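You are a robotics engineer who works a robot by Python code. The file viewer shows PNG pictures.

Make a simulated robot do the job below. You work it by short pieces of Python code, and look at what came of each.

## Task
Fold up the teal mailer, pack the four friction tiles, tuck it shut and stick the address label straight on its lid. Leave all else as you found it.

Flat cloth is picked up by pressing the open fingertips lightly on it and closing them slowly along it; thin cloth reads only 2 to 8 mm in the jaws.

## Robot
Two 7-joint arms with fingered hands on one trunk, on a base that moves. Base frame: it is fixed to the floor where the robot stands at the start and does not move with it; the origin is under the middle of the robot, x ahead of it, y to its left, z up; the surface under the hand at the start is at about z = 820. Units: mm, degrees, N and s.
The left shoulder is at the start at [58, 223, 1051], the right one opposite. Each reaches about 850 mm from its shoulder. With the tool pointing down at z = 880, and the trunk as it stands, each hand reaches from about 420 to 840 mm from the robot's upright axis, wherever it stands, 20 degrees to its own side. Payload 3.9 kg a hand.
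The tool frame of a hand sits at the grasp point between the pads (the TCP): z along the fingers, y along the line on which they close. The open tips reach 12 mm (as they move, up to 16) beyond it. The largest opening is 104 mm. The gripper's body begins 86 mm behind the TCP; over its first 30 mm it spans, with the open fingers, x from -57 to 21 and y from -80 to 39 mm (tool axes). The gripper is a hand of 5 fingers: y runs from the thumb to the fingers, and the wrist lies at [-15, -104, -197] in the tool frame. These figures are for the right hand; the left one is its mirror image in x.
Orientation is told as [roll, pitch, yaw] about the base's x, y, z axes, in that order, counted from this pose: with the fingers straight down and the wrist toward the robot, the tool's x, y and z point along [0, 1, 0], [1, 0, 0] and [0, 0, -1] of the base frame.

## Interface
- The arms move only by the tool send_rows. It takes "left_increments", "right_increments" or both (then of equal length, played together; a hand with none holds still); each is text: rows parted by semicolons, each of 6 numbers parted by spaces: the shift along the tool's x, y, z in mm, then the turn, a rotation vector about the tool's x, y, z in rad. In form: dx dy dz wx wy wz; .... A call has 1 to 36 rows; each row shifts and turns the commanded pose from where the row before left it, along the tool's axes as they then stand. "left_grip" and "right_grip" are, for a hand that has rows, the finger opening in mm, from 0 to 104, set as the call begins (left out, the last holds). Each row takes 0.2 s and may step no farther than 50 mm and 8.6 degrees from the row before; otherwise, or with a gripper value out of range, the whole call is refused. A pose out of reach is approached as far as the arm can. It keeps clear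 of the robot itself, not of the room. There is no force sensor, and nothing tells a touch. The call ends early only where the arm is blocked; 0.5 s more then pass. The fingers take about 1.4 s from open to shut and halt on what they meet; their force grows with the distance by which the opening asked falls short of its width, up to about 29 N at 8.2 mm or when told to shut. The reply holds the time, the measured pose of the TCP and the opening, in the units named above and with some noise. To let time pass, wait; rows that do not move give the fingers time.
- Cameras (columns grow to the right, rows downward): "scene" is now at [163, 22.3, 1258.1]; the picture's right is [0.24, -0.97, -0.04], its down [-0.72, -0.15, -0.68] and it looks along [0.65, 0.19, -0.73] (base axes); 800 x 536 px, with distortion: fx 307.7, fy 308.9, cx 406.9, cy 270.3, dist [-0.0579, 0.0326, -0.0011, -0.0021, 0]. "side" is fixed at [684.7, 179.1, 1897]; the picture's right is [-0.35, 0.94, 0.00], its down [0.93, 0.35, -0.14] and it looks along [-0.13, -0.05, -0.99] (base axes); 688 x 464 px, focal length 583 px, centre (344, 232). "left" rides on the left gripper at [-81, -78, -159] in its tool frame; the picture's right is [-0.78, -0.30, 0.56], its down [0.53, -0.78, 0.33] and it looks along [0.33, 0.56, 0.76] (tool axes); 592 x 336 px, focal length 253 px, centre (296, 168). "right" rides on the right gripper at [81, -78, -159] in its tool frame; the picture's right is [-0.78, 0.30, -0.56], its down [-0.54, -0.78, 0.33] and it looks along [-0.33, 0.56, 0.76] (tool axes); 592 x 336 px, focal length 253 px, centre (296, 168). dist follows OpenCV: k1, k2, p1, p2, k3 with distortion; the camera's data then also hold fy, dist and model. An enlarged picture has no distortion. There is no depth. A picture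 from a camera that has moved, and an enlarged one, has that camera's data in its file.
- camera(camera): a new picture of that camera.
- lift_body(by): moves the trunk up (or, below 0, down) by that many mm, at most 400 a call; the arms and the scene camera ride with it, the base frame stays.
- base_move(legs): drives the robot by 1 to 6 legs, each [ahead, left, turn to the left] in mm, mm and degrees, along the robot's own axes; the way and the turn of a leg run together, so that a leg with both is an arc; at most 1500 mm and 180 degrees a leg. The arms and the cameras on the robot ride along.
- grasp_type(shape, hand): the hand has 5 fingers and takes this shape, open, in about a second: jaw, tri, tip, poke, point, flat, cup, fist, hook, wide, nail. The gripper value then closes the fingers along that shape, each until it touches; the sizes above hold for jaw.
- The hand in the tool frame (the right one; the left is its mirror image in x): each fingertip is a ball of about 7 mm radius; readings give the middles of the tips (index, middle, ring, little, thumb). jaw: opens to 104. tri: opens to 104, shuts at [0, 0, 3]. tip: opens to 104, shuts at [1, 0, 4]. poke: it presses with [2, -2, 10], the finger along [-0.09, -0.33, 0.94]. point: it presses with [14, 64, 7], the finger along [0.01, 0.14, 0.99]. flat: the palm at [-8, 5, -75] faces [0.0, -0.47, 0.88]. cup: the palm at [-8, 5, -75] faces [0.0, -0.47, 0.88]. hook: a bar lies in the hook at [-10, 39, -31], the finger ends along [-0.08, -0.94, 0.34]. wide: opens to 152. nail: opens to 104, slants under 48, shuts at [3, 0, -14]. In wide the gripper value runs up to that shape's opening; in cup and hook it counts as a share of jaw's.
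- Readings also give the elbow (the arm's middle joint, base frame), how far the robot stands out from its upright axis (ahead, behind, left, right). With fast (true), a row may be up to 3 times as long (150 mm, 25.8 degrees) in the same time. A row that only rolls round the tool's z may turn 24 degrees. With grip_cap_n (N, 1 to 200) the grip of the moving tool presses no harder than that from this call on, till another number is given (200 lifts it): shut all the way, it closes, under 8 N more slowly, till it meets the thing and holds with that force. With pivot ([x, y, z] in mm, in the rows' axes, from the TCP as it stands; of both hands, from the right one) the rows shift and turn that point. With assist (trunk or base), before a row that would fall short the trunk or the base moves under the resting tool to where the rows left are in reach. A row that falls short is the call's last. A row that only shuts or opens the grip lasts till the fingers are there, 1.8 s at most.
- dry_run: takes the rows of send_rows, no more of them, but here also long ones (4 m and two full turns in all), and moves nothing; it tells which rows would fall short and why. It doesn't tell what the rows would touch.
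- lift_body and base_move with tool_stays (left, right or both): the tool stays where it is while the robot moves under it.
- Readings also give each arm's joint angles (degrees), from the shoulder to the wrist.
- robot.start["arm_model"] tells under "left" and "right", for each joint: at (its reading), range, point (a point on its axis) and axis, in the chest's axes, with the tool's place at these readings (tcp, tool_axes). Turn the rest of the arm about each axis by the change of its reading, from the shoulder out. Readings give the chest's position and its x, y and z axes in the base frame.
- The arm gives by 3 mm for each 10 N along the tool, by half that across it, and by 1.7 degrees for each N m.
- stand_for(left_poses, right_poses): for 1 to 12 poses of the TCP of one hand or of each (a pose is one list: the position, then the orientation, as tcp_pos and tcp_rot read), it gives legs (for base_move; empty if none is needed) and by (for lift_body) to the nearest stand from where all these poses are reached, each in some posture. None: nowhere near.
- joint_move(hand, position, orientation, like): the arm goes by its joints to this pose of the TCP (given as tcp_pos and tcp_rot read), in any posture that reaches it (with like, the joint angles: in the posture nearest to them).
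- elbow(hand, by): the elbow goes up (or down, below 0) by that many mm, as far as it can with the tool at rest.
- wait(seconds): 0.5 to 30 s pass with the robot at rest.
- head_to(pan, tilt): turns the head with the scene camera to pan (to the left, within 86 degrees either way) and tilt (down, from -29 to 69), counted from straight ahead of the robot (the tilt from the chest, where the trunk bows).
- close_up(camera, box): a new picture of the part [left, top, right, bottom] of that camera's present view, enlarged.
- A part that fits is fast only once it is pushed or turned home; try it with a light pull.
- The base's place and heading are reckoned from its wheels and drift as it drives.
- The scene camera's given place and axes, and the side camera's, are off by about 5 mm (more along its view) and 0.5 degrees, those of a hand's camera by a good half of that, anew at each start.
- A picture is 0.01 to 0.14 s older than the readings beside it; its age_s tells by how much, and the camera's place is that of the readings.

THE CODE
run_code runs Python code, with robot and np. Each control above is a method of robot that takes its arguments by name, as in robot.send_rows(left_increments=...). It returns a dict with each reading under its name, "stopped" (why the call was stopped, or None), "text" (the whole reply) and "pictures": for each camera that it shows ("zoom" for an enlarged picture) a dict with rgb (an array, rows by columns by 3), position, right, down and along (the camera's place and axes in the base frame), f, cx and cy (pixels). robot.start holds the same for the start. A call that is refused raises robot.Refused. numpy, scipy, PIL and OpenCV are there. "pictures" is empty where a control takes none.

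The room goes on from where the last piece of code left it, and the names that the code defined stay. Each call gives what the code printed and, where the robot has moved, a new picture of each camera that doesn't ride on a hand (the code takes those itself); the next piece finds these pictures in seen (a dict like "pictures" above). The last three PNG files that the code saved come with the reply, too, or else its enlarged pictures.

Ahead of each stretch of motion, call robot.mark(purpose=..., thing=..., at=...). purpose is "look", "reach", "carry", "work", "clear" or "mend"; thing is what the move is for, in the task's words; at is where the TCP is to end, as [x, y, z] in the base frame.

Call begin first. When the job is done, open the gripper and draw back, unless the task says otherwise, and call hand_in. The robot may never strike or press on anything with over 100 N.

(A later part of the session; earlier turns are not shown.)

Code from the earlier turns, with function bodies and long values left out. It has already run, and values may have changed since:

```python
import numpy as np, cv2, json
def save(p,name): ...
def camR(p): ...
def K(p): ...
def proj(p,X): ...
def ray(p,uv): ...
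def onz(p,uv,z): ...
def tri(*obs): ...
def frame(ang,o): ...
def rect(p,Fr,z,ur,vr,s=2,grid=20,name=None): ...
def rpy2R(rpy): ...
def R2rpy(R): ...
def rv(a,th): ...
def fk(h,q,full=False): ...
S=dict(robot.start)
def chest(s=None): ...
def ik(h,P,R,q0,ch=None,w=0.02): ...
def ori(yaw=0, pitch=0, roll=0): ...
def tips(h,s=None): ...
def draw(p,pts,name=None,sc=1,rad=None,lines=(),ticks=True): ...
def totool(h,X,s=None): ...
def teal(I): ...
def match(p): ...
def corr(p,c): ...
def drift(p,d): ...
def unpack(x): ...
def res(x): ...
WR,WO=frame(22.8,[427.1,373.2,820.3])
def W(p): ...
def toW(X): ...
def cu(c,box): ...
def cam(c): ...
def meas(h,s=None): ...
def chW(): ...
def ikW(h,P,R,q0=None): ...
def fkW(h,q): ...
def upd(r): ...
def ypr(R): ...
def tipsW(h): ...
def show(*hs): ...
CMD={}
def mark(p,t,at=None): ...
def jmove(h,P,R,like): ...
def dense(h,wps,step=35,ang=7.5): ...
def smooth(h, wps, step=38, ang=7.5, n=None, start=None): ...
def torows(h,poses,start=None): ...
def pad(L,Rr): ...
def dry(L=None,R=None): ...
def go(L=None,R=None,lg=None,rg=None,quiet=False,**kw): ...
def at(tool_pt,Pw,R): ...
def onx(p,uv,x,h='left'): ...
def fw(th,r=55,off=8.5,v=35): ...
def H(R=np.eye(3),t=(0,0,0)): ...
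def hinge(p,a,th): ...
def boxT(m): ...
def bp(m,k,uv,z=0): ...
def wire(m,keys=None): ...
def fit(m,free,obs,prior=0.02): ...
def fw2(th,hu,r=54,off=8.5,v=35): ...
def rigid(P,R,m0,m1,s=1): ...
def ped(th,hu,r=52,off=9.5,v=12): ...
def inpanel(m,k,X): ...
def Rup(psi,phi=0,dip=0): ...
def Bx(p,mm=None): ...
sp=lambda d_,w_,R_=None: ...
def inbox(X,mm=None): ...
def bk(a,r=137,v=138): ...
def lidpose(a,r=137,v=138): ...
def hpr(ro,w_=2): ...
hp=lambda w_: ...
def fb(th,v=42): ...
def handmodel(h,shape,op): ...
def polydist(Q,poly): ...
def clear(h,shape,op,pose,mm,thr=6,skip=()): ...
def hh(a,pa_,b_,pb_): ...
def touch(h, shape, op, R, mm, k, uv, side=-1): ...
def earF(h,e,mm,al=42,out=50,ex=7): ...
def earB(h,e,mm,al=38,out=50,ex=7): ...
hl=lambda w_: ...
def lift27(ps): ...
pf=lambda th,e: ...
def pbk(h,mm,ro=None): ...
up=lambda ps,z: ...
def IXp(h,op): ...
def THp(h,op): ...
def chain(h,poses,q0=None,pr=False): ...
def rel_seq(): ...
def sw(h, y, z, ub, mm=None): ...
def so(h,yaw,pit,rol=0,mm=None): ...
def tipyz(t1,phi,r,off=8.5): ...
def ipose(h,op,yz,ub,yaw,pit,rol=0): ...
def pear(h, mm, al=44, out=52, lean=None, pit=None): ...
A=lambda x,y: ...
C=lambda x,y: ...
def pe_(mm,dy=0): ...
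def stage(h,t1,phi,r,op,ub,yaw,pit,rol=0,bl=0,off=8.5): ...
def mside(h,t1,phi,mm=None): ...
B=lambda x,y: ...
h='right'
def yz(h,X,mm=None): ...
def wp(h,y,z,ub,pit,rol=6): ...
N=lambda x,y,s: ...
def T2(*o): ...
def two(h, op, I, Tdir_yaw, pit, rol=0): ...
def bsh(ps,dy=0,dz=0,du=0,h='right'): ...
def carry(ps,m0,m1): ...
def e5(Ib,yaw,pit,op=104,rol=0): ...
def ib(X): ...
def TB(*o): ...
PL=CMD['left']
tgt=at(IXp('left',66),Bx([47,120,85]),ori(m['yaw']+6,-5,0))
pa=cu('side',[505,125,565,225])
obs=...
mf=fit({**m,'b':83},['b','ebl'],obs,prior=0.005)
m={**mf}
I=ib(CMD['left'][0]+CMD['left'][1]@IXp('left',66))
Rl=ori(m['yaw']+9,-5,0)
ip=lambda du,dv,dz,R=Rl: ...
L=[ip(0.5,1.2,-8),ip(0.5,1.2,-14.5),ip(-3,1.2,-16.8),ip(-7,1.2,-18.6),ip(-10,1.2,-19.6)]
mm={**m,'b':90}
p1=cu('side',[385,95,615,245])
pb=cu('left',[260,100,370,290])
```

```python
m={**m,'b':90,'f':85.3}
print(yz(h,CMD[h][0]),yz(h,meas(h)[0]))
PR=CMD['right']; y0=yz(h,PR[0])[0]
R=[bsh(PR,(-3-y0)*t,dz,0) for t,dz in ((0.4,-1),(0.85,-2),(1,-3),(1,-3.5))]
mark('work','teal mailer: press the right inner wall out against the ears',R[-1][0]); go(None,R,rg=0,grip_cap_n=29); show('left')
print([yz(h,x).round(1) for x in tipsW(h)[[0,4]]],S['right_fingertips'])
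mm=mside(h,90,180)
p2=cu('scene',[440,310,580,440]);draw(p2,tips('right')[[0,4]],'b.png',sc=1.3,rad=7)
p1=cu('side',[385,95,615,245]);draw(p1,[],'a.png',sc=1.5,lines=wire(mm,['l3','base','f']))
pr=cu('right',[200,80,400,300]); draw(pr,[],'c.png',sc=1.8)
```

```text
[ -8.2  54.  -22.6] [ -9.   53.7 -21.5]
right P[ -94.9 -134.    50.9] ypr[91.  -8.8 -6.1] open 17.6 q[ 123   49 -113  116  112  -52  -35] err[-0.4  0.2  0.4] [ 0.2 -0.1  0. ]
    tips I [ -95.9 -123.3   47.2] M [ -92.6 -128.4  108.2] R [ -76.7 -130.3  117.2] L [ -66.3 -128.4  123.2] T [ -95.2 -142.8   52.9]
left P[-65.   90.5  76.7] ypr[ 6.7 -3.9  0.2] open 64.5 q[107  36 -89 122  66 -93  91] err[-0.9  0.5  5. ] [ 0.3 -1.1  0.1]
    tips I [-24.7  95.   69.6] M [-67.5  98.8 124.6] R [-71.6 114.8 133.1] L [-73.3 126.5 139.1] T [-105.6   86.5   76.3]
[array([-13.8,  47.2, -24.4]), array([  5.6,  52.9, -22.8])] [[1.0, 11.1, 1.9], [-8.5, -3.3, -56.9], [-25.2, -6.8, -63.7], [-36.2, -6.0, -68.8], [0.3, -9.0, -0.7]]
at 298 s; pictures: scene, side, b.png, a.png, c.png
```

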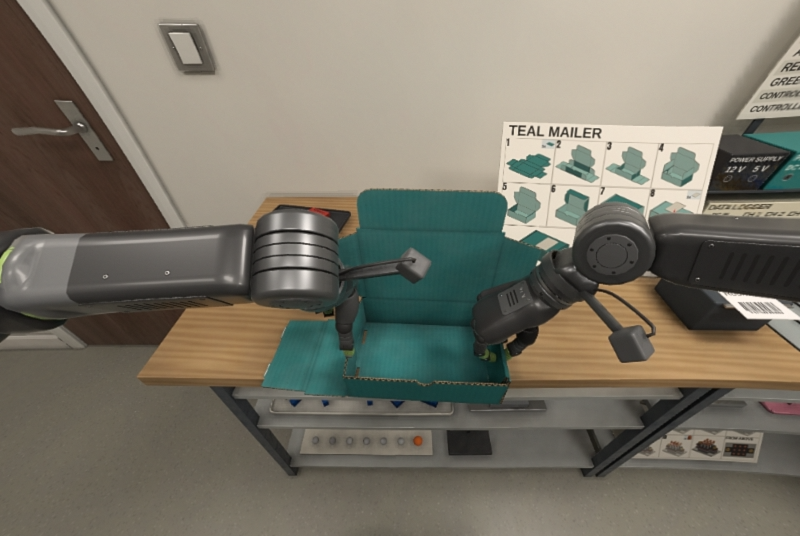

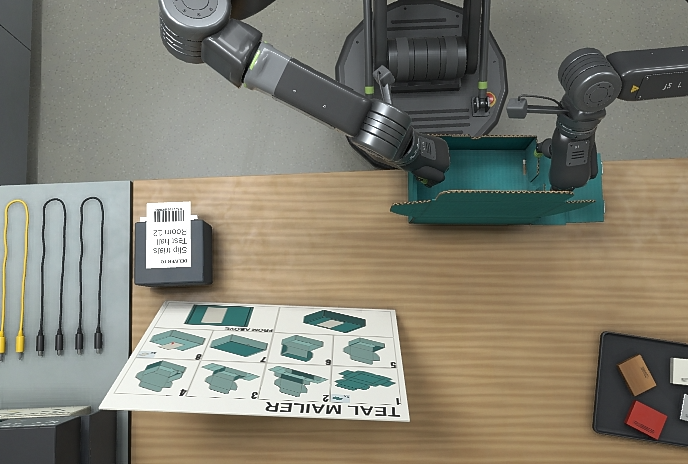

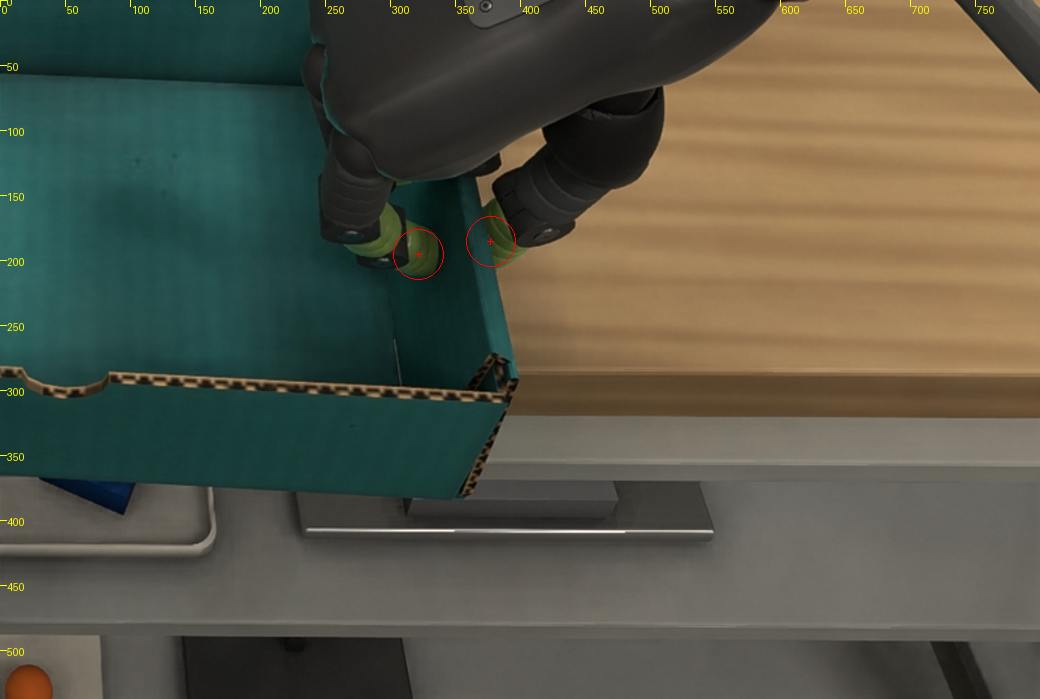

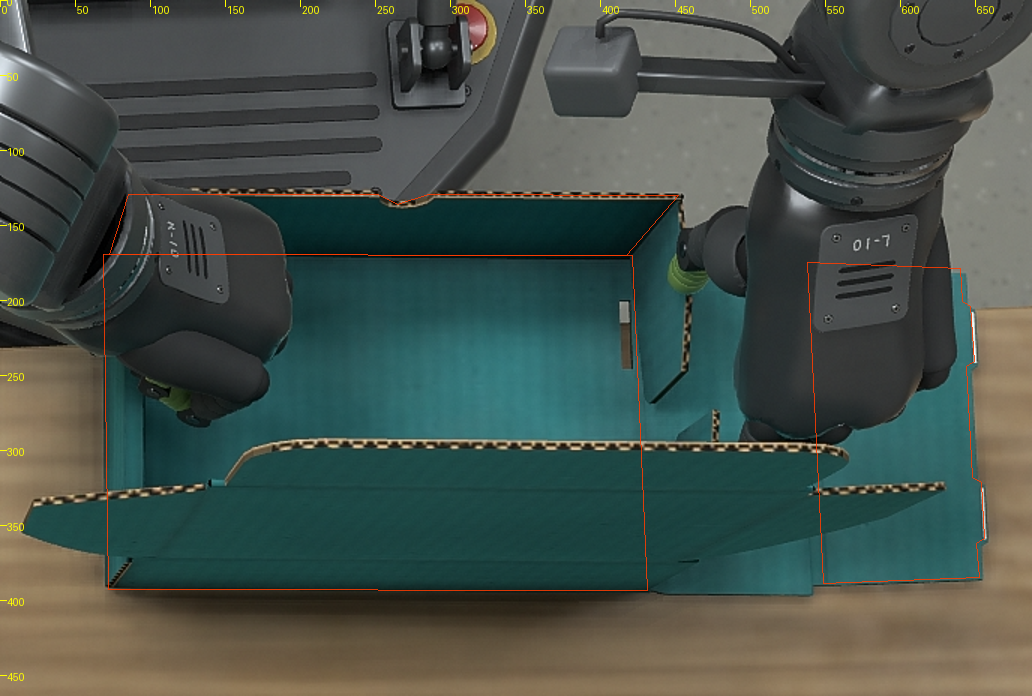

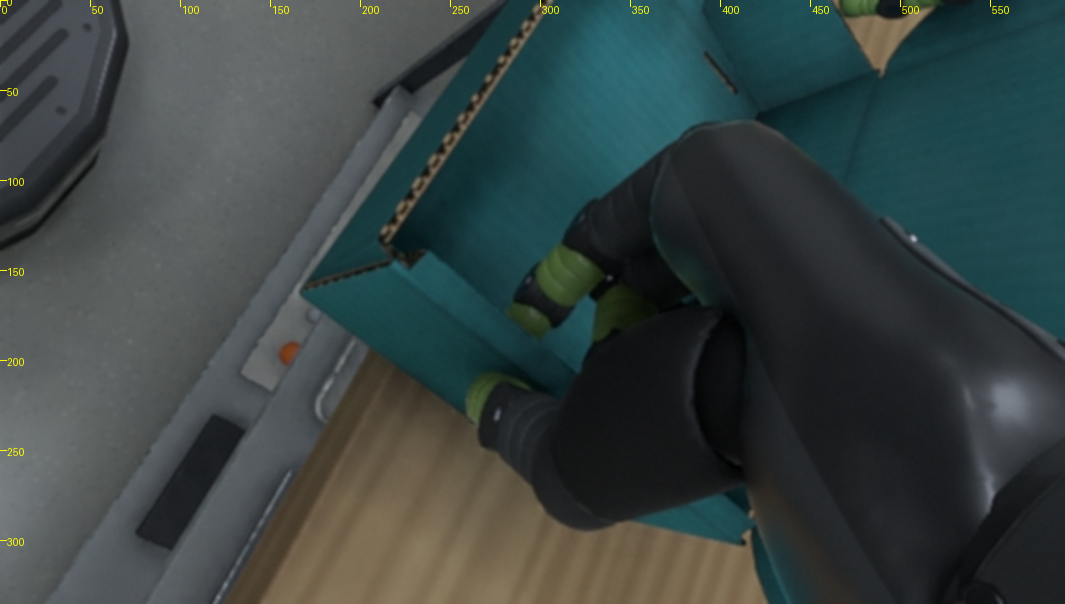

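```python
pc=cu('scene',[475,362,525,410]); draw(pc,[],'c.png',sc=1.3,lines=[W(np.array([sw(h,-3.5,2,-52),sw(h,-3.5,2,-24),sw(h,-8.5,2,-24),sw(h,-8.5,2,-52),sw(h,-3.5,2,-52)]))])
pa=cu('right',[235,135,285,195]); draw(pa,[],'b.png',sc=2)
pl=cam('left'); draw(pl,[],'a.png',sc=2)
```

```text
at 298 s; pictures: c.png, b.png, a.png
```

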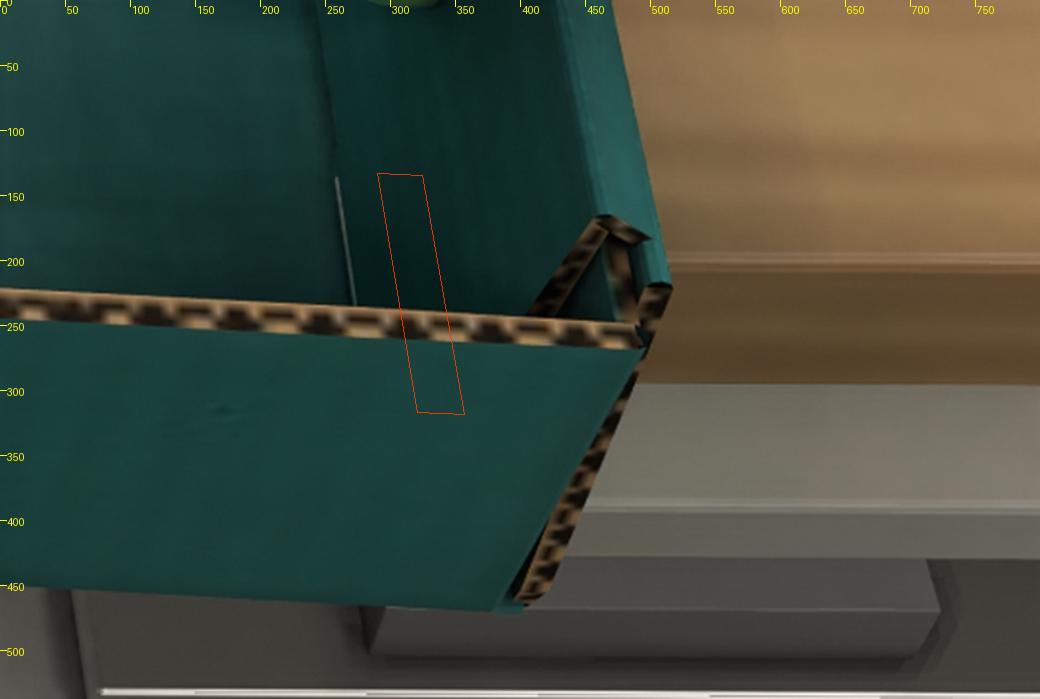

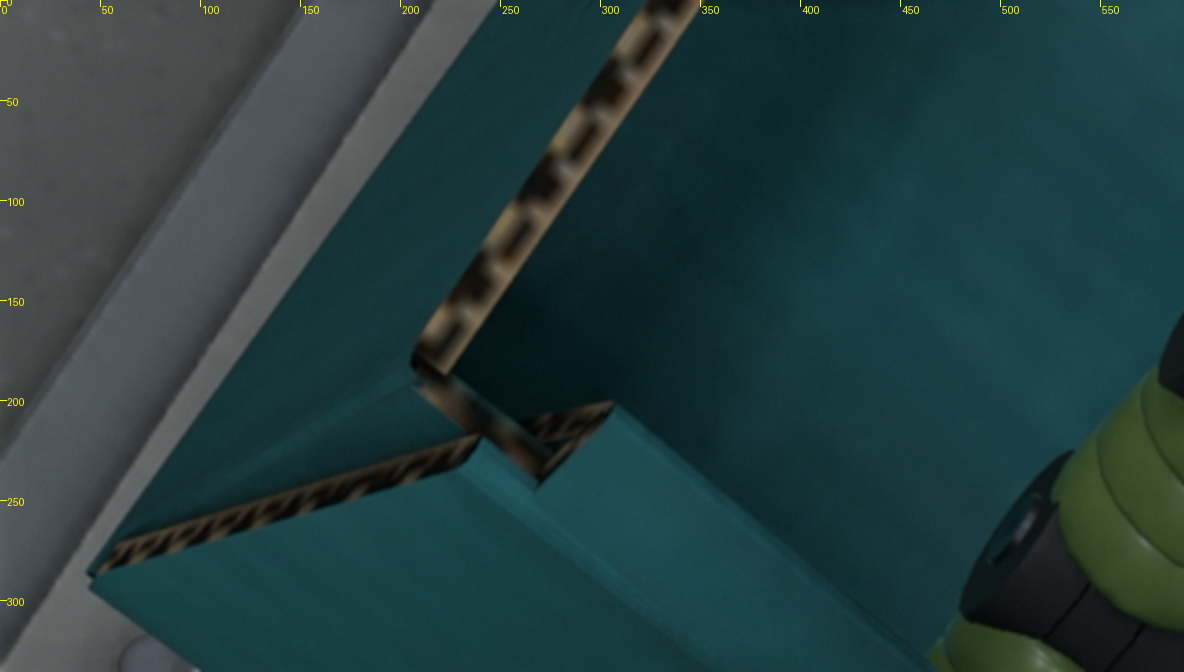

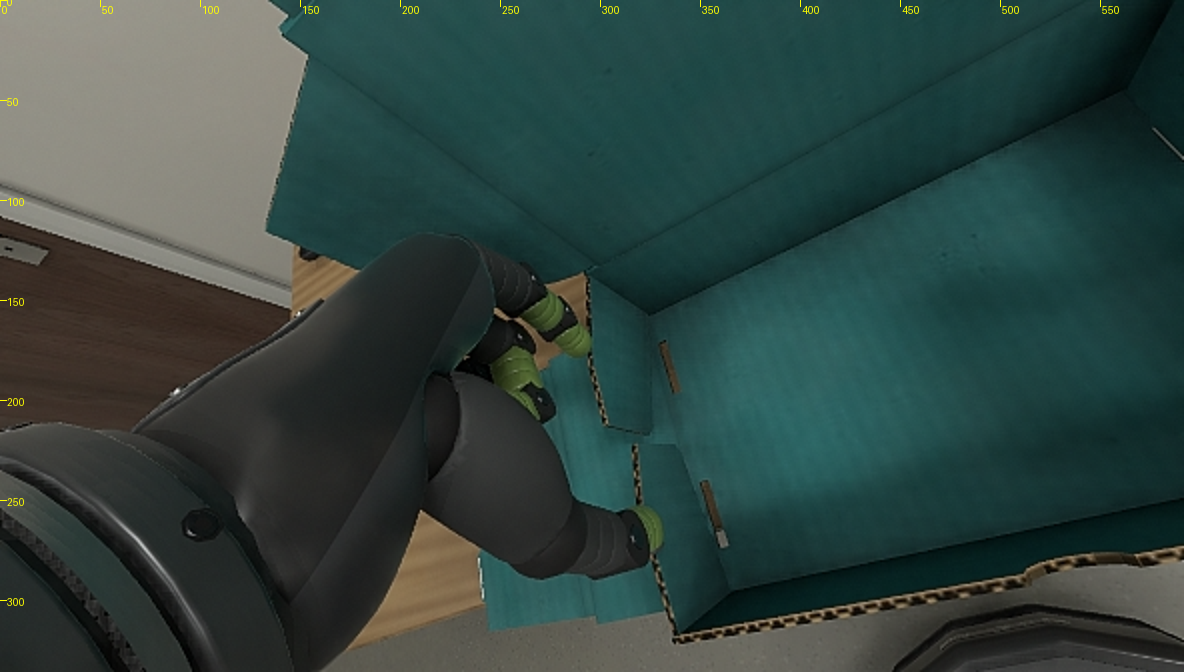

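```python
PR=CMD['right']
mark('work','teal mailer: press the front left ear down',CMD['left'][0])
go(None,[bsh(PR,-0.5,0,0),bsh(PR,-2,0,0),bsh(PR,-2.5,0,0)],rg=22,grip_cap_n=10)
I=ib(CMD['left'][0]+CMD['left'][1]@IXp('left',66))
ip=lambda op,pit,dz=0:at(IXp('left',op),Bx(I+[0,0,dz]),ori(m['yaw']+9,pit,0))
go([ip(66,-2),ip(66,0.5)],None,quiet=True)
go([ip(62,1.5),ip(57,2.2),ip(57,2.2)],None,lg=57,grip_cap_n=3)
print([ib(x) for x in tipsW('left')[[0,4]]])
mm={**m,'b':90,'f':90}
p1=cu('side',[385,95,615,245]);draw(p1,tips('left')[[0,4]],'a.png',sc=1.5,rad=7,lines=wire(mm,['l3','base','f','ebl','b','lid']))
pb=cu('left',[260,100,370,290]); draw(pb,tips('left')[[0,4]],'b.png',sc=2,rad=7,lines=wire(mm,['ebl','efl']))
```

```text
right P[ -94.2 -132.1   52. ] ypr[91.  -8.9 -6. ] open 22.6 q[ 123   49 -113  116  112  -52  -35] err[ 0.3 -0.5  1.5] [ 0.1  0.  -0. ]
    tips I [ -93.9 -116.1   46.1] M [ -90.6 -128.7  102.2] R [ -75.4 -129.5  112.1] L [ -64.8 -128.8  119. ] T [ -94.2 -146.3   52.1]
left P[-61.8  89.6  74.5] ypr[ 7.   1.8 -0.2] open 55.5 q[108  36 -91 126  59 -93  95] err[-1.6 -0.8  7.5] [-0.2  0.4  0.4]
    tips I [-26.9  93.8  72. ] M [-69.1  97.6 122. ] R [-73.  114.1 128.7] L [-75.9 123.8 135.6] T [-97.3  84.2  70.5]
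[array([ 35.5, 121.1,  72. ]), array([-34.5, 108.5,  70.5])]
at 302 s; pictures: scene, side, a.png, b.png
```

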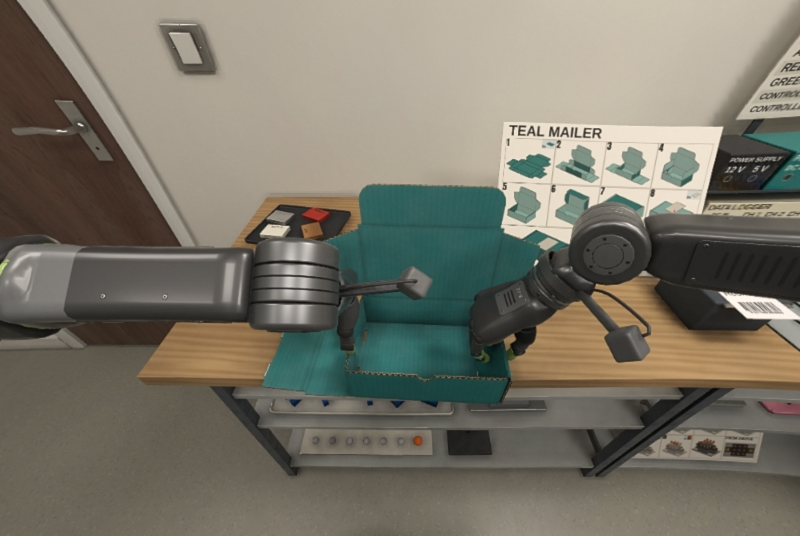

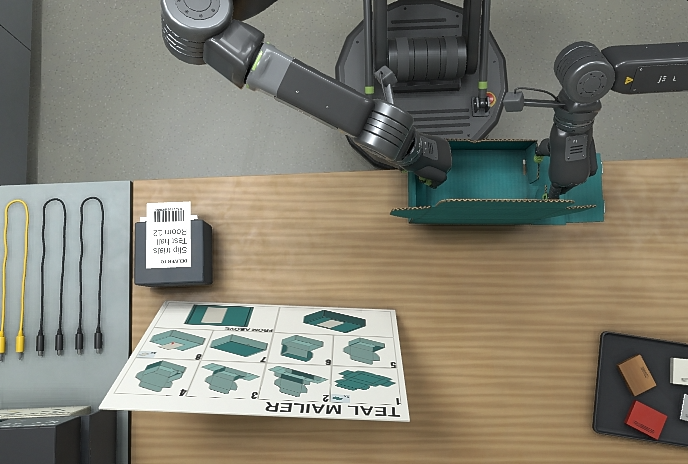

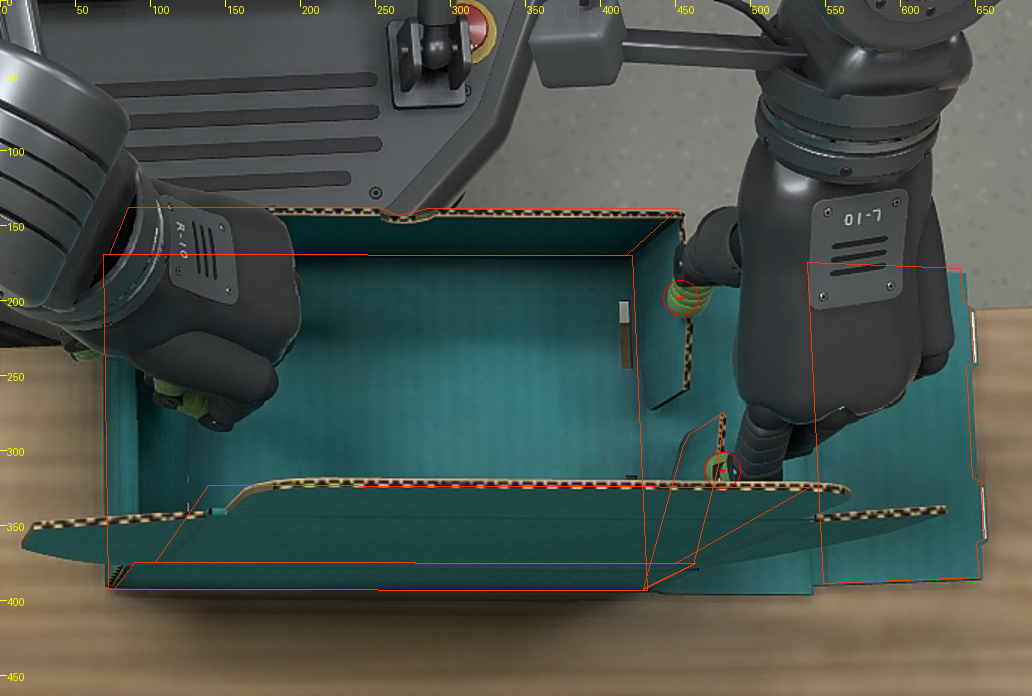

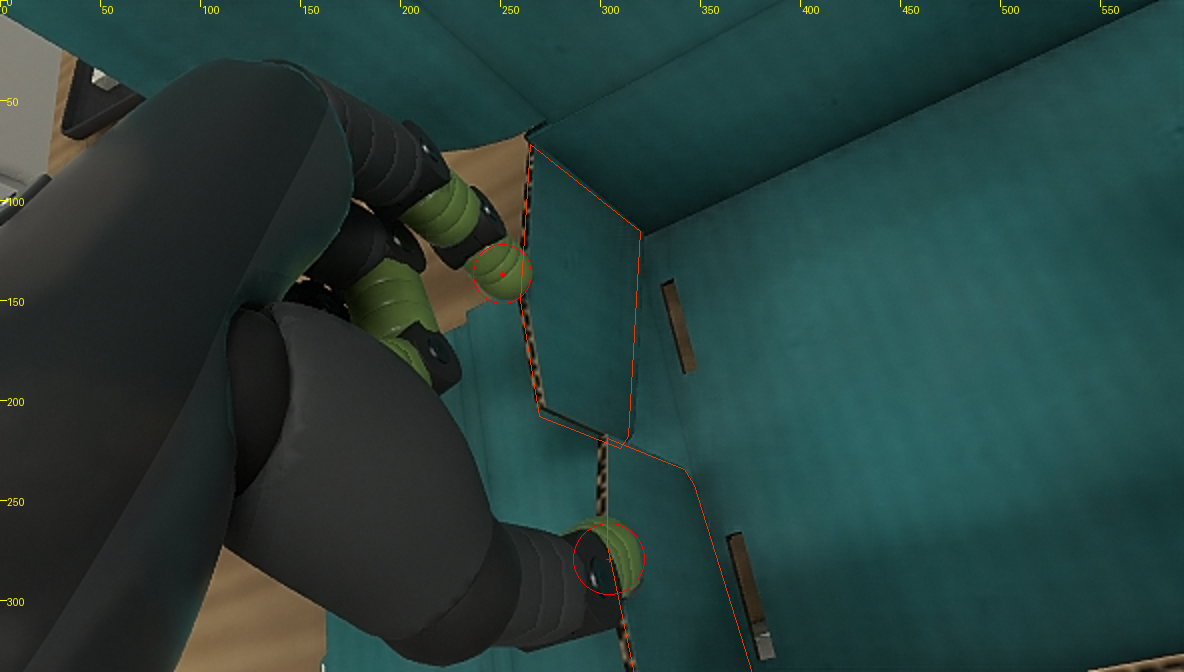

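```python
P,R=CMD['left']; T=P+R@THp('left',57)
go([at(THp('left',57),T+[0,0,0.7],ori(m['yaw']+9,-0.3,0))],None,quiet=True)
PR=CMD['right']; y0=yz(h,PR[0])[0]
R=[bsh(PR,(-3.5-y0)*t,dz,0) for t,dz in ((0.5,0),(1,-1),(1,-2),(1,-4),(1,-6))]
mark('work','teal mailer: press the right inner wall out and its top down',R[-1][0]); go(None,R,rg=0,grip_cap_n=29); show('left')
print([yz(h,x).round(1) for x in tipsW(h)[[0,4]]],S['right_fingertips'])
pc=cu('scene',[475,362,525,410]); draw(pc,[],'c.png',sc=1.3,lines=[W(np.array([sw(h,-3.5,2,-52),sw(h,-3.5,2,-24),sw(h,-8.5,2,-24),sw(h,-8.5,2,-52),sw(h,-3.5,2,-52)]))])
p1=cu('side',[385,95,615,245]);draw(p1,[],'a.png',sc=1.5)
pl=cu('left',[480,0,592,130]); draw(pl,[],'b.png',sc=1.5)
```

```text
right P[ -94.6 -134.4   47.8] ypr[90.9 -8.8 -6.2] open 12.7 q[ 122   49 -113  116  112  -52  -35] err[-0.  -0.7  3.3] [ 0.2 -0.2 -0.1]
    tips I [ -95.2 -124.1   42.7] M [ -91.7 -129.3  103.8] R [ -76.9 -131.   111.6] L [ -65.2 -130.6  119.7] T [ -95.6 -141.8   48. ]
left P[-60.8  89.1  75.8] ypr[ 6.7 -0.1 -0.1] open 60.0 q[108  36 -91 124  61 -92  94] err[-0.7 -1.2  9.7] [-0.1 -0.2  0.1]
    tips I [-22.1  93.5  72.3] M [-66.4  97.3 123.5] R [-70.1 113.8 130.3] L [-72.7 123.6 137.3] T [-98.   87.2  73. ]
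[array([-13. ,  42.7, -23.7]), array([  4.7,  48. , -23.4])] [[0.9, 10.9, 3.4], [-9.0, -3.6, -55.5], [-24.5, -6.7, -61.2], [-37.0, -7.7, -68.0], [1.3, -7.4, 0.8]]
at 304 s; pictures: scene, side, c.png, a.png, b.png
```

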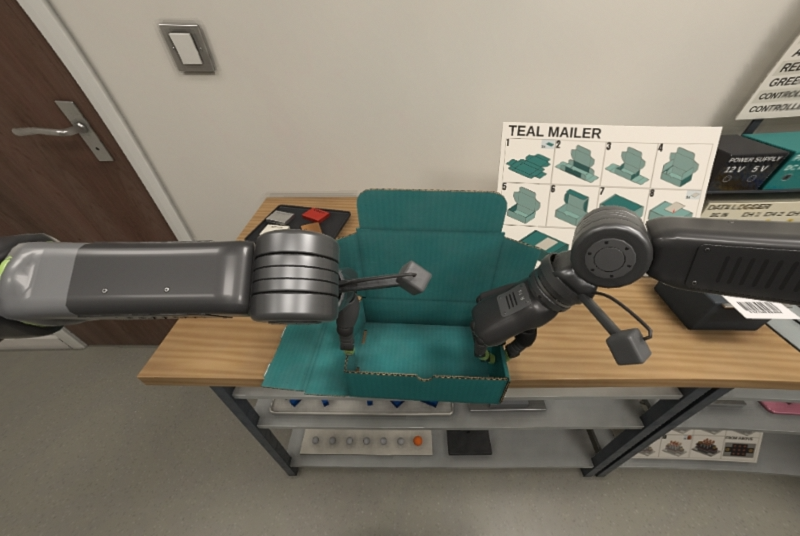

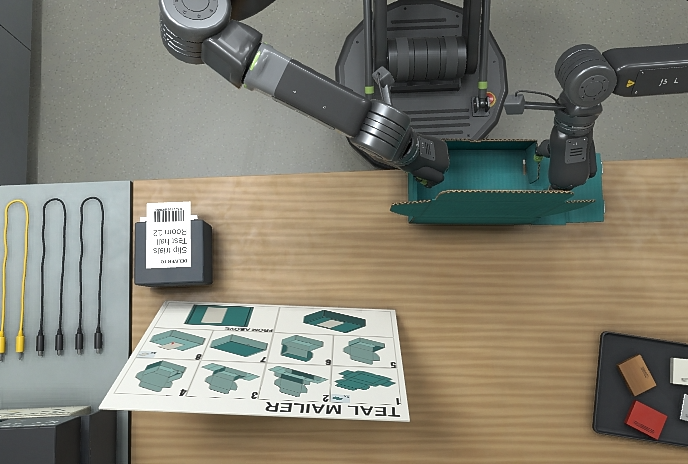

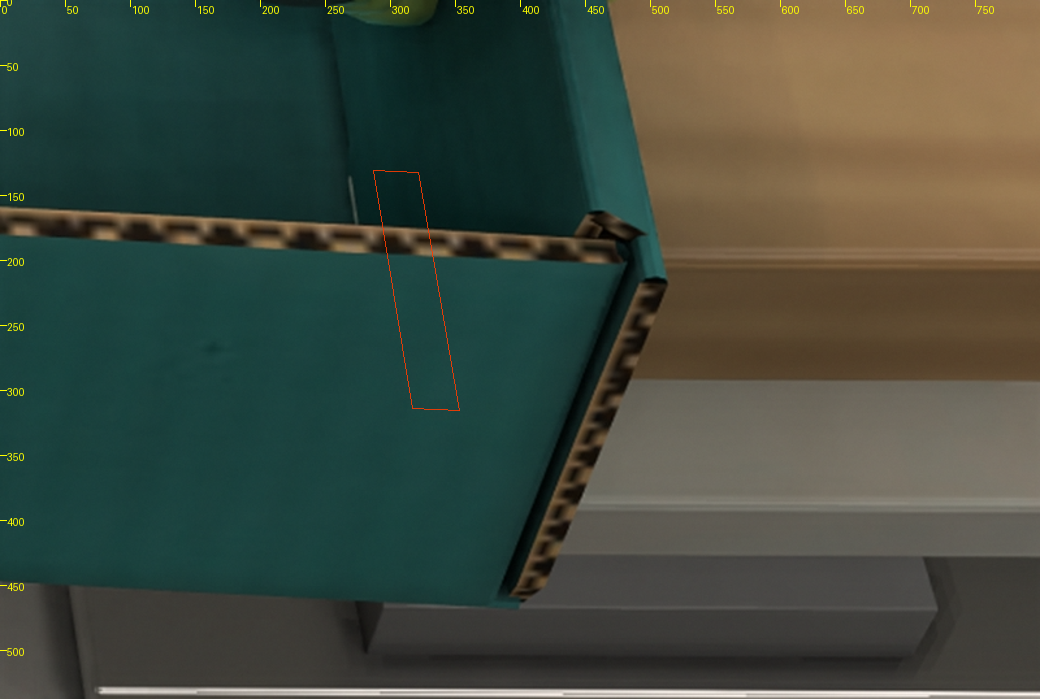

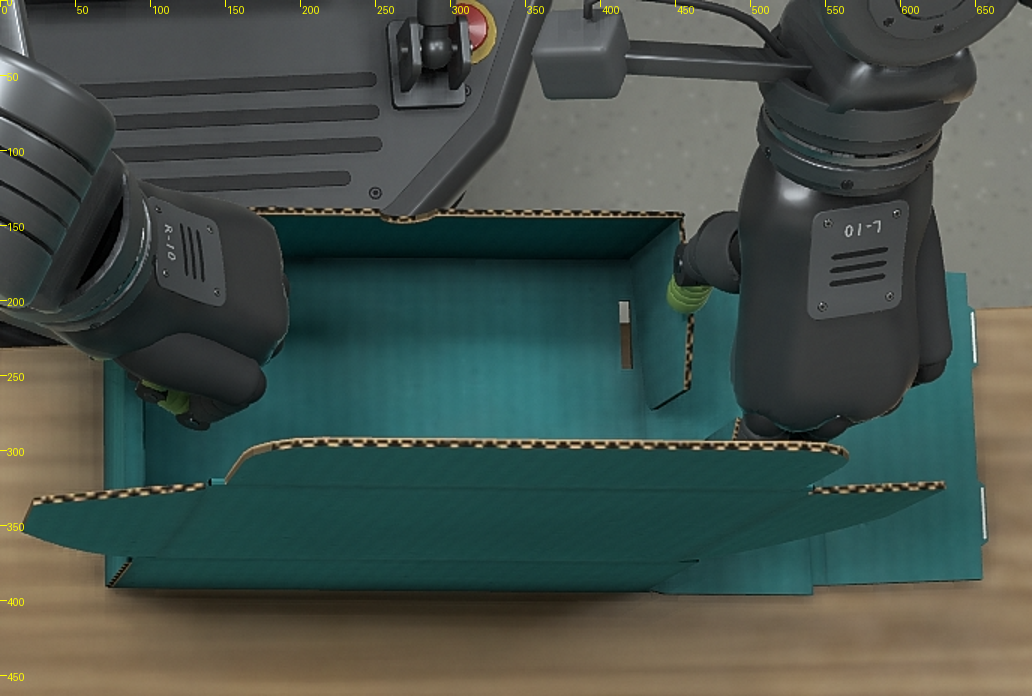

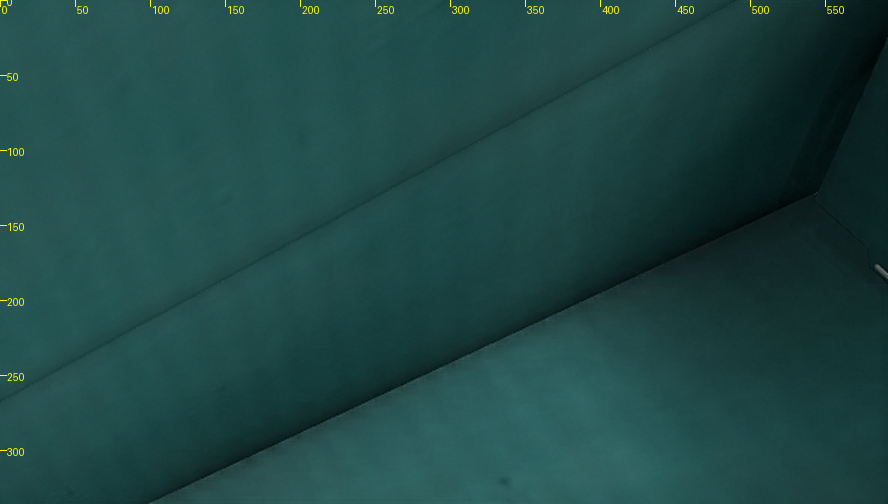

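```python
def onub(p,px,ub,hh_='right'):
    o,v=ray(p,px); o=toW(o); v=WR.T@v; n=rv([0,0,1],m['yaw'])@[1,0,0]; t=(ub-(o-[m['u'],m['v'],0])@n)/(v@n); return yz(hh_,o+t*v).round(1)
pd=cu('scene',[478,350,512,390]); draw(pd,[],'a.png',sc=1.5)
pa=cu('right',[235,130,285,190]); draw(pa,[],'b.png',sc=2)
print('bead end',onub(pc,N(350,177,1.3),-27),'outer top',onub(pc,N(652,284,1.3),-73),'outer bottom',onub(pc,N(526,598,1.3),-73),'hinge3',onub(pc,N(598,218,1.3),-69),'start',onub(pc,N(636,238,1.3),-69),'fw',onub(pc,N(620,252,1.3),-69.7))
```

```text
bead end [-12.1   5.4 -27. ] outer top [ -1.1  67.3 -73. ] outer bottom [ -0.5   3.5 -73. ] hinge3 [ -6.3  71.7 -69. ] start [ -2.1  68.4 -69. ] fw [ -3.4  67.  -69.7]
at 304 s; pictures: a.png, b.png
```

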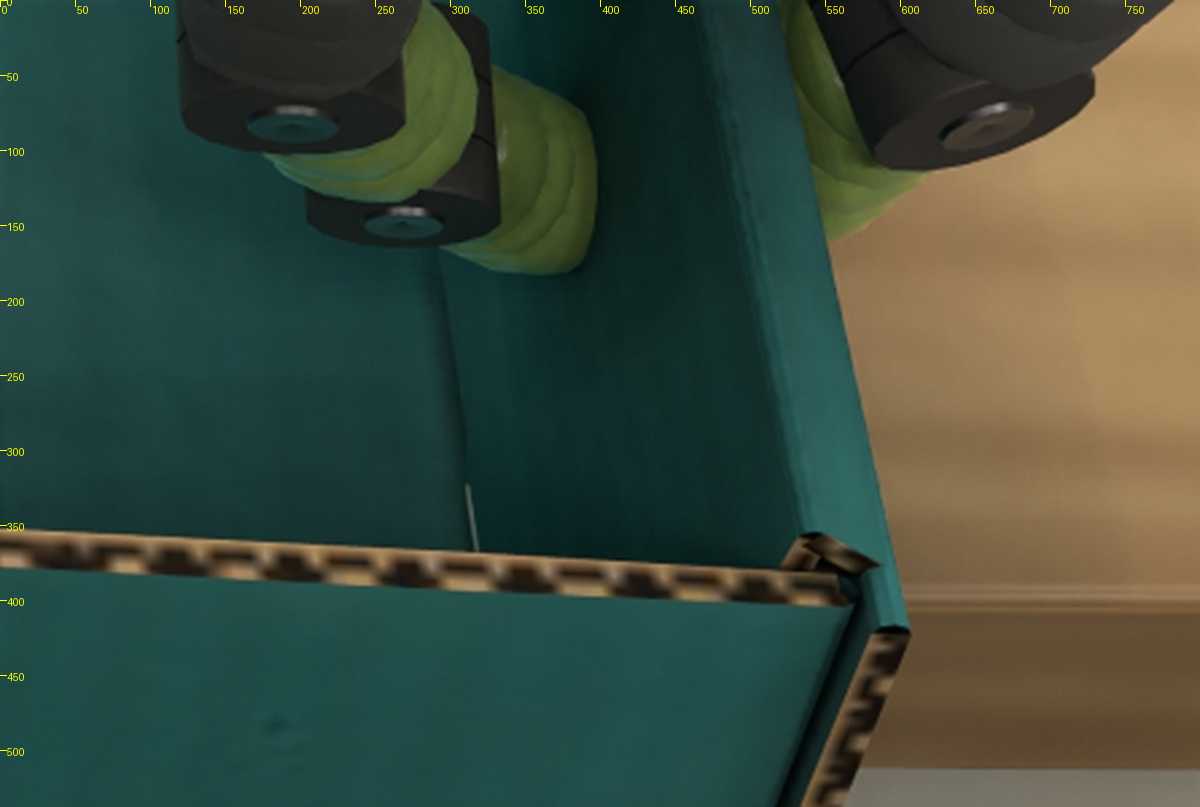

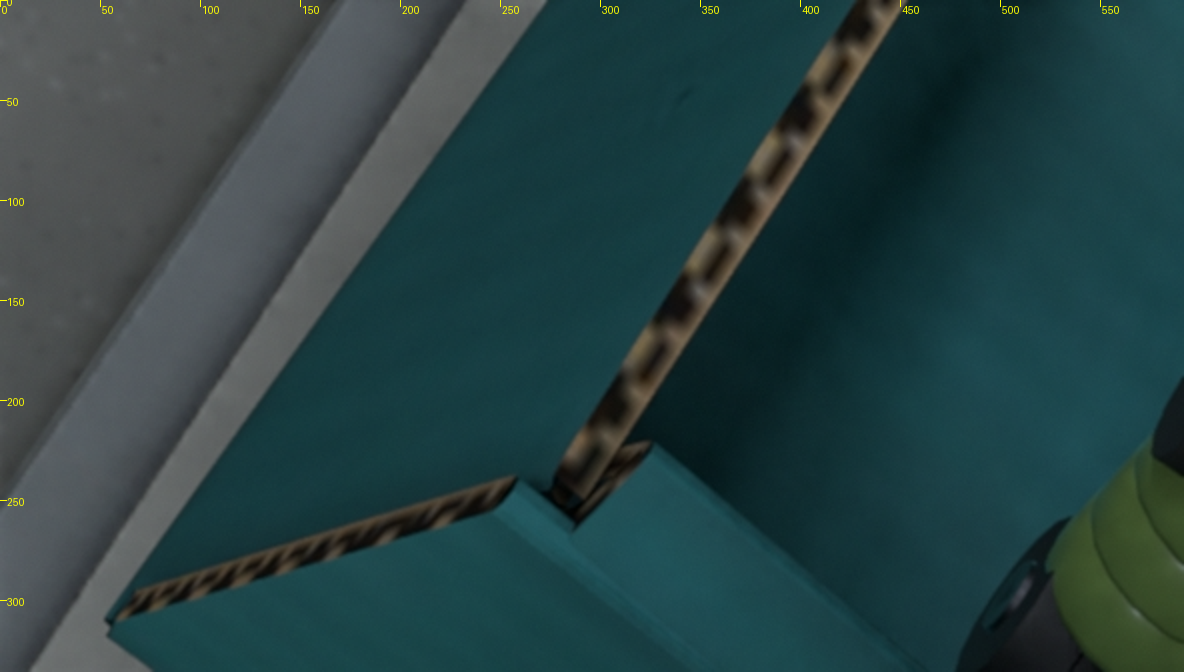

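```python
PR=CMD['right']
R=[bsh(PR,0,-1,0),bsh(PR,0,-5,0),bsh(PR,0,-9,0),bsh(PR,0,-11,0)]
mark('work','teal mailer: press the right wall\'s top down',R[-1][0]); go(None,R,rg=0,grip_cap_n=13)
print([yz(h,x).round(1) for x in tipsW(h)[[0,4]]],S['right_fingertips'])
pc=cu('scene',[475,362,525,410]); draw(pc,[],'c.png',sc=1.3,lines=[W(np.array([sw(h,-3.5,2,-52),sw(h,-3.5,2,-24),sw(h,-8.5,2,-24),sw(h,-8.5,2,-52),sw(h,-3.5,2,-52)]))])
pa=cu('right',[235,120,345,230]); draw(pa,[],'b.png',sc=2)
print(S.get('text','')[:0])
```

```text
right P[ -95.4 -132.    42. ] ypr[91.  -8.6 -6.4] open 14.3 q[ 122   49 -113  116  111  -51  -35] err[-0.9  1.6  8.5] [ 0.4 -0.4  0.1]
    tips I [ -96.2 -124.7   38.2] M [ -93.5 -126.2  101.1] R [ -78.2 -125.5  110.6] L [ -67.2 -125.2  116.4] T [ -96.1 -144.4   41.3]
[array([-12.3,  38.2, -24.6]), array([  7.3,  41.3, -23.7])] [[0.9, 7.8, 2.6], [-8.6, -3.1, -58.7], [-24.9, -4.1, -66.4], [-36.5, -4.9, -70.9], [1.2, -12.1, 2.4]]
at 306 s; pictures: scene, side, c.png, b.png
```

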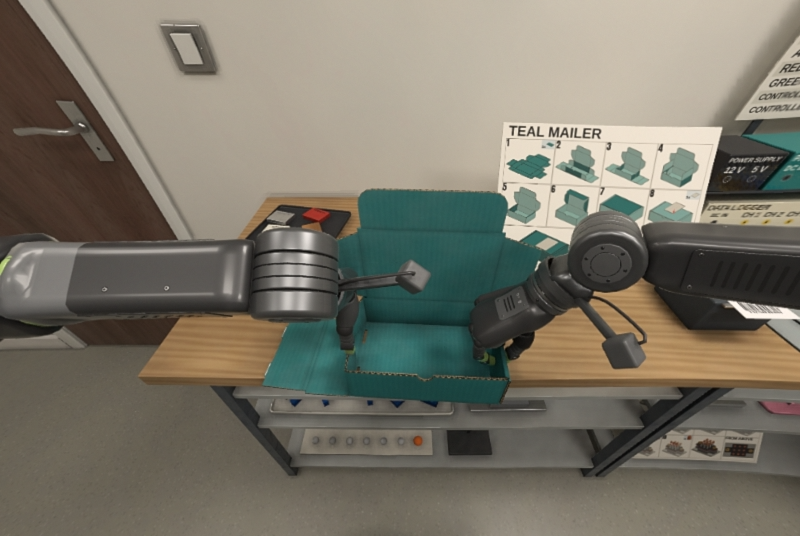

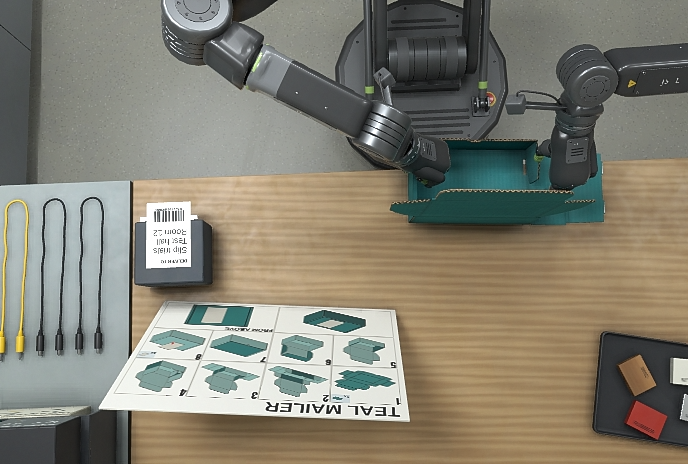

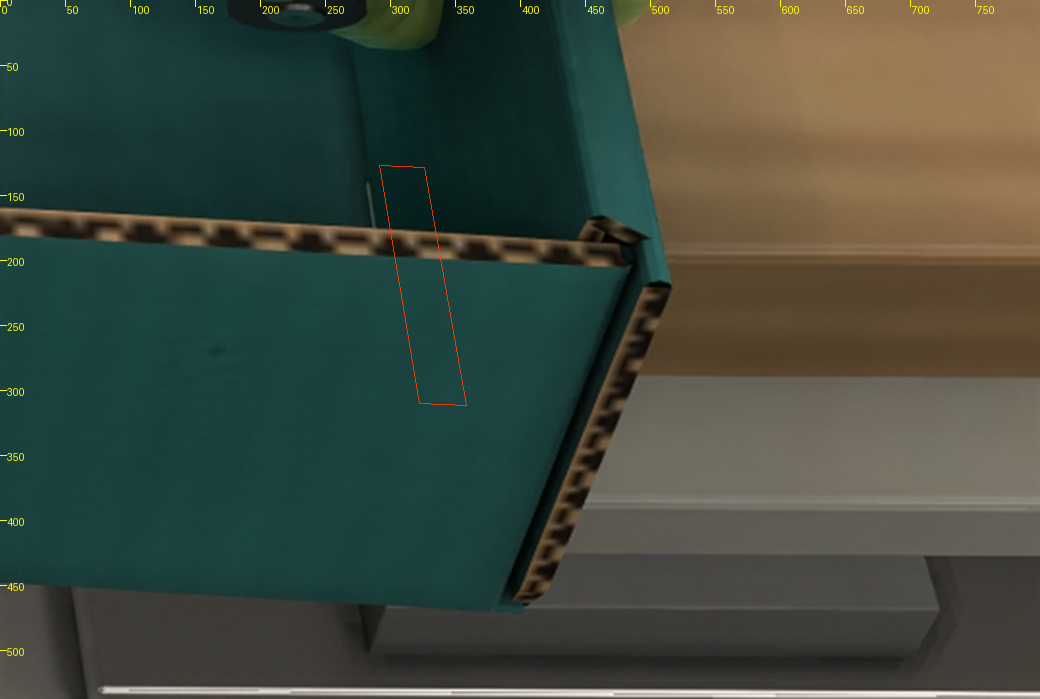

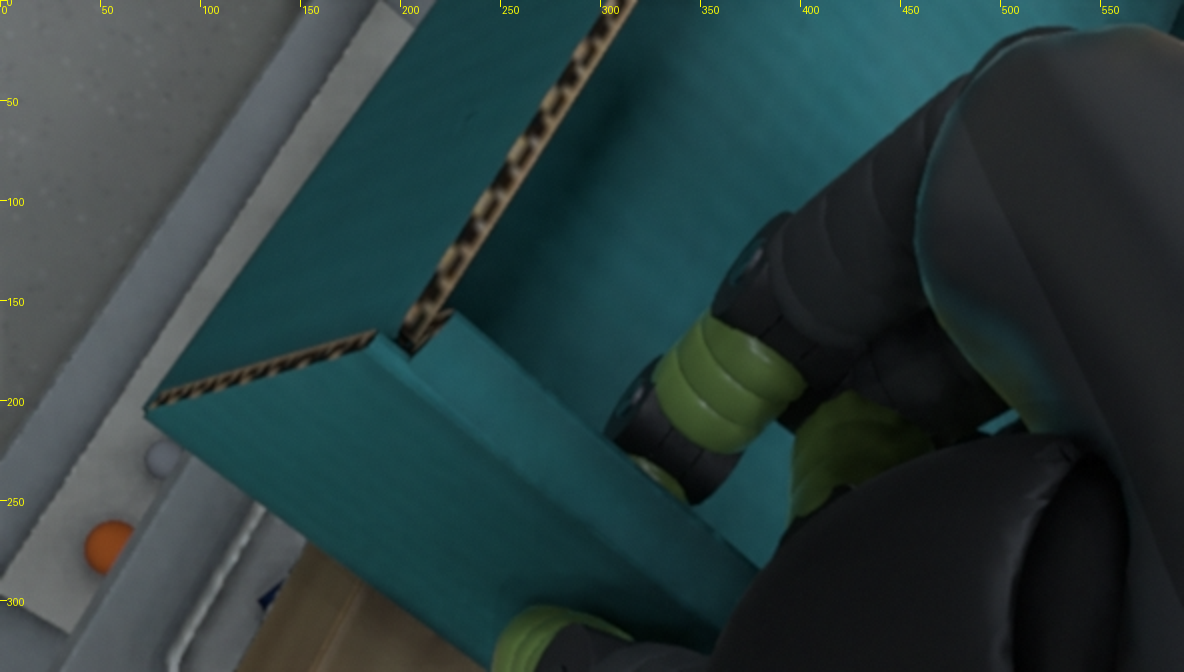

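```python
show()
print(m)
a=cu('side',[385,95,615,245]); b=cu('scene',[440,310,580,440]); c=cu('right',[200,80,400,300])
import inspect
```

```text
left P[-62.2  91.   74.6] ypr[ 6.8 -0.1 -0.3] open 57.3 q[108  36 -90 124  61 -92  94] err[-2.1  0.6  8.5] [-0.3 -0.2  0.2]
    tips I [-28.6  93.6  70.9] M [-67.8  99.4 122.3] R [-71.5 115.9 129. ] L [-74.2 125.7 135.9] T [-99.1  86.3  71.9]
right P[ -95.4 -132.    42. ] ypr[91.  -8.6 -6.4] open 14.3 q[ 122   49 -113  116  111  -51  -35] err[-0.9  1.6  8.5] [ 0.4 -0.4  0.1]
    tips I [ -96.2 -124.7   38.2] M [ -93.5 -126.2  101.1] R [ -78.2 -125.5  110.6] L [ -67.2 -125.2  116.4] T [ -96.1 -144.4   41.3]
{'u': -67.4, 'v': -25.7, 'w': 1, 'yaw': -2.4, 'pit': 0, 'rol': 0, 'f': 85.3, 'b': 90, 'efl': 87.0, 'efr': 87.8, 'ebl': 72.4, 'ebr': 90, 'l1': 0, 'l2': 0, 'l3': 0, 'r1': 90, 'r2': 45, 'r3': 103, 'lid': 1.4, 'wl': 8, 'wr': 0, 't': 0}
at 306 s; pictures: 486_zoom.png, 487_zoom.png, 488_zoom.png
```

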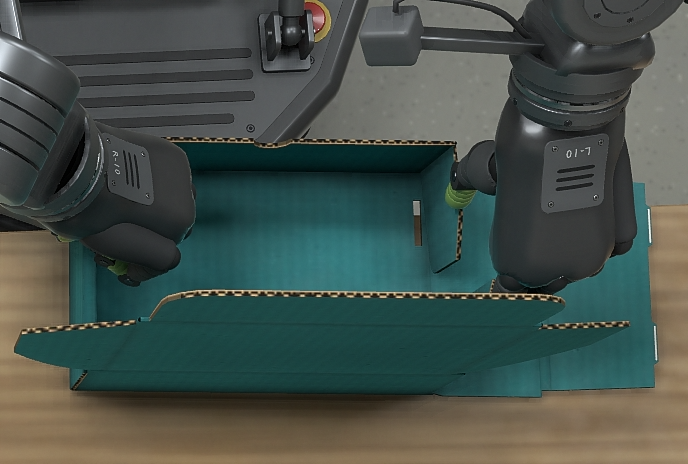

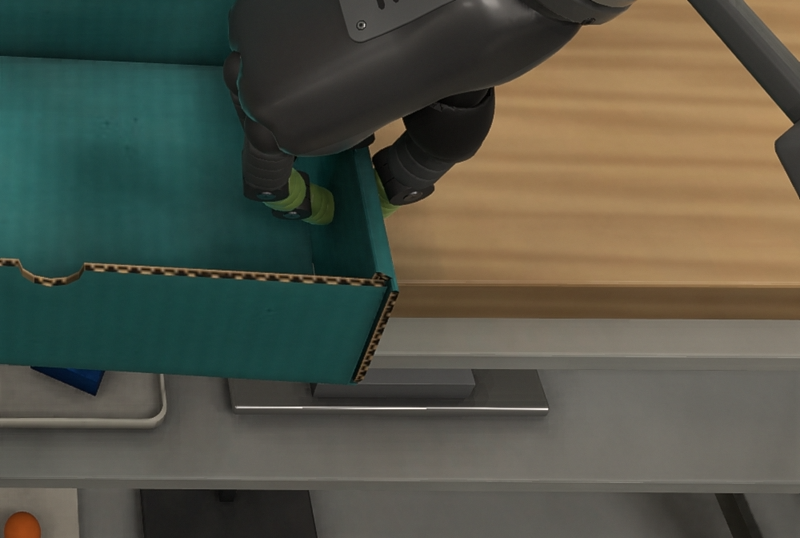

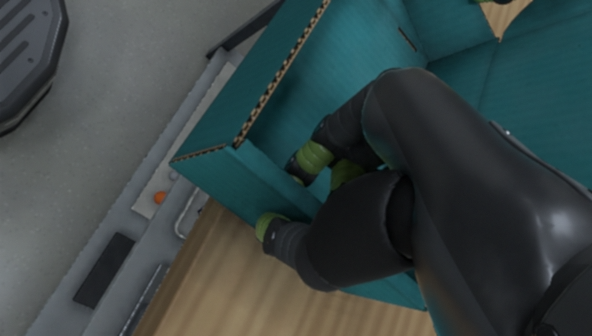

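```python
h='right'
pc=cu('scene',[475,362,525,410])
draw(pc,[],lines=[W(np.array([sw(h,-3.5,2,-52),sw(h,-3.5,2,-24),sw(h,-8.5,2,-24),sw(h,-8.5,2,-52),sw(h,-3.5,2,-52)]))])
pr=cu('right',[230,130,330,230])
import shutil
print(CMD)
```

```text
{'right': (array([ -94.5, -133.7,   33.5]), array([[-1. , -0. ,  0.1],
       [-0. ,  1. , -0.2],
       [-0.1, -0.2, -1. ]])), 'left': (array([-60.1,  90.4,  66.1]), array([[-0.1,  1. , -0. ],
       [ 1. ,  0.1, -0. ],
       [ 0. , -0. , -1. ]]))}
at 306 s; pictures: 489_zoom.png, 490_zoom.png
```

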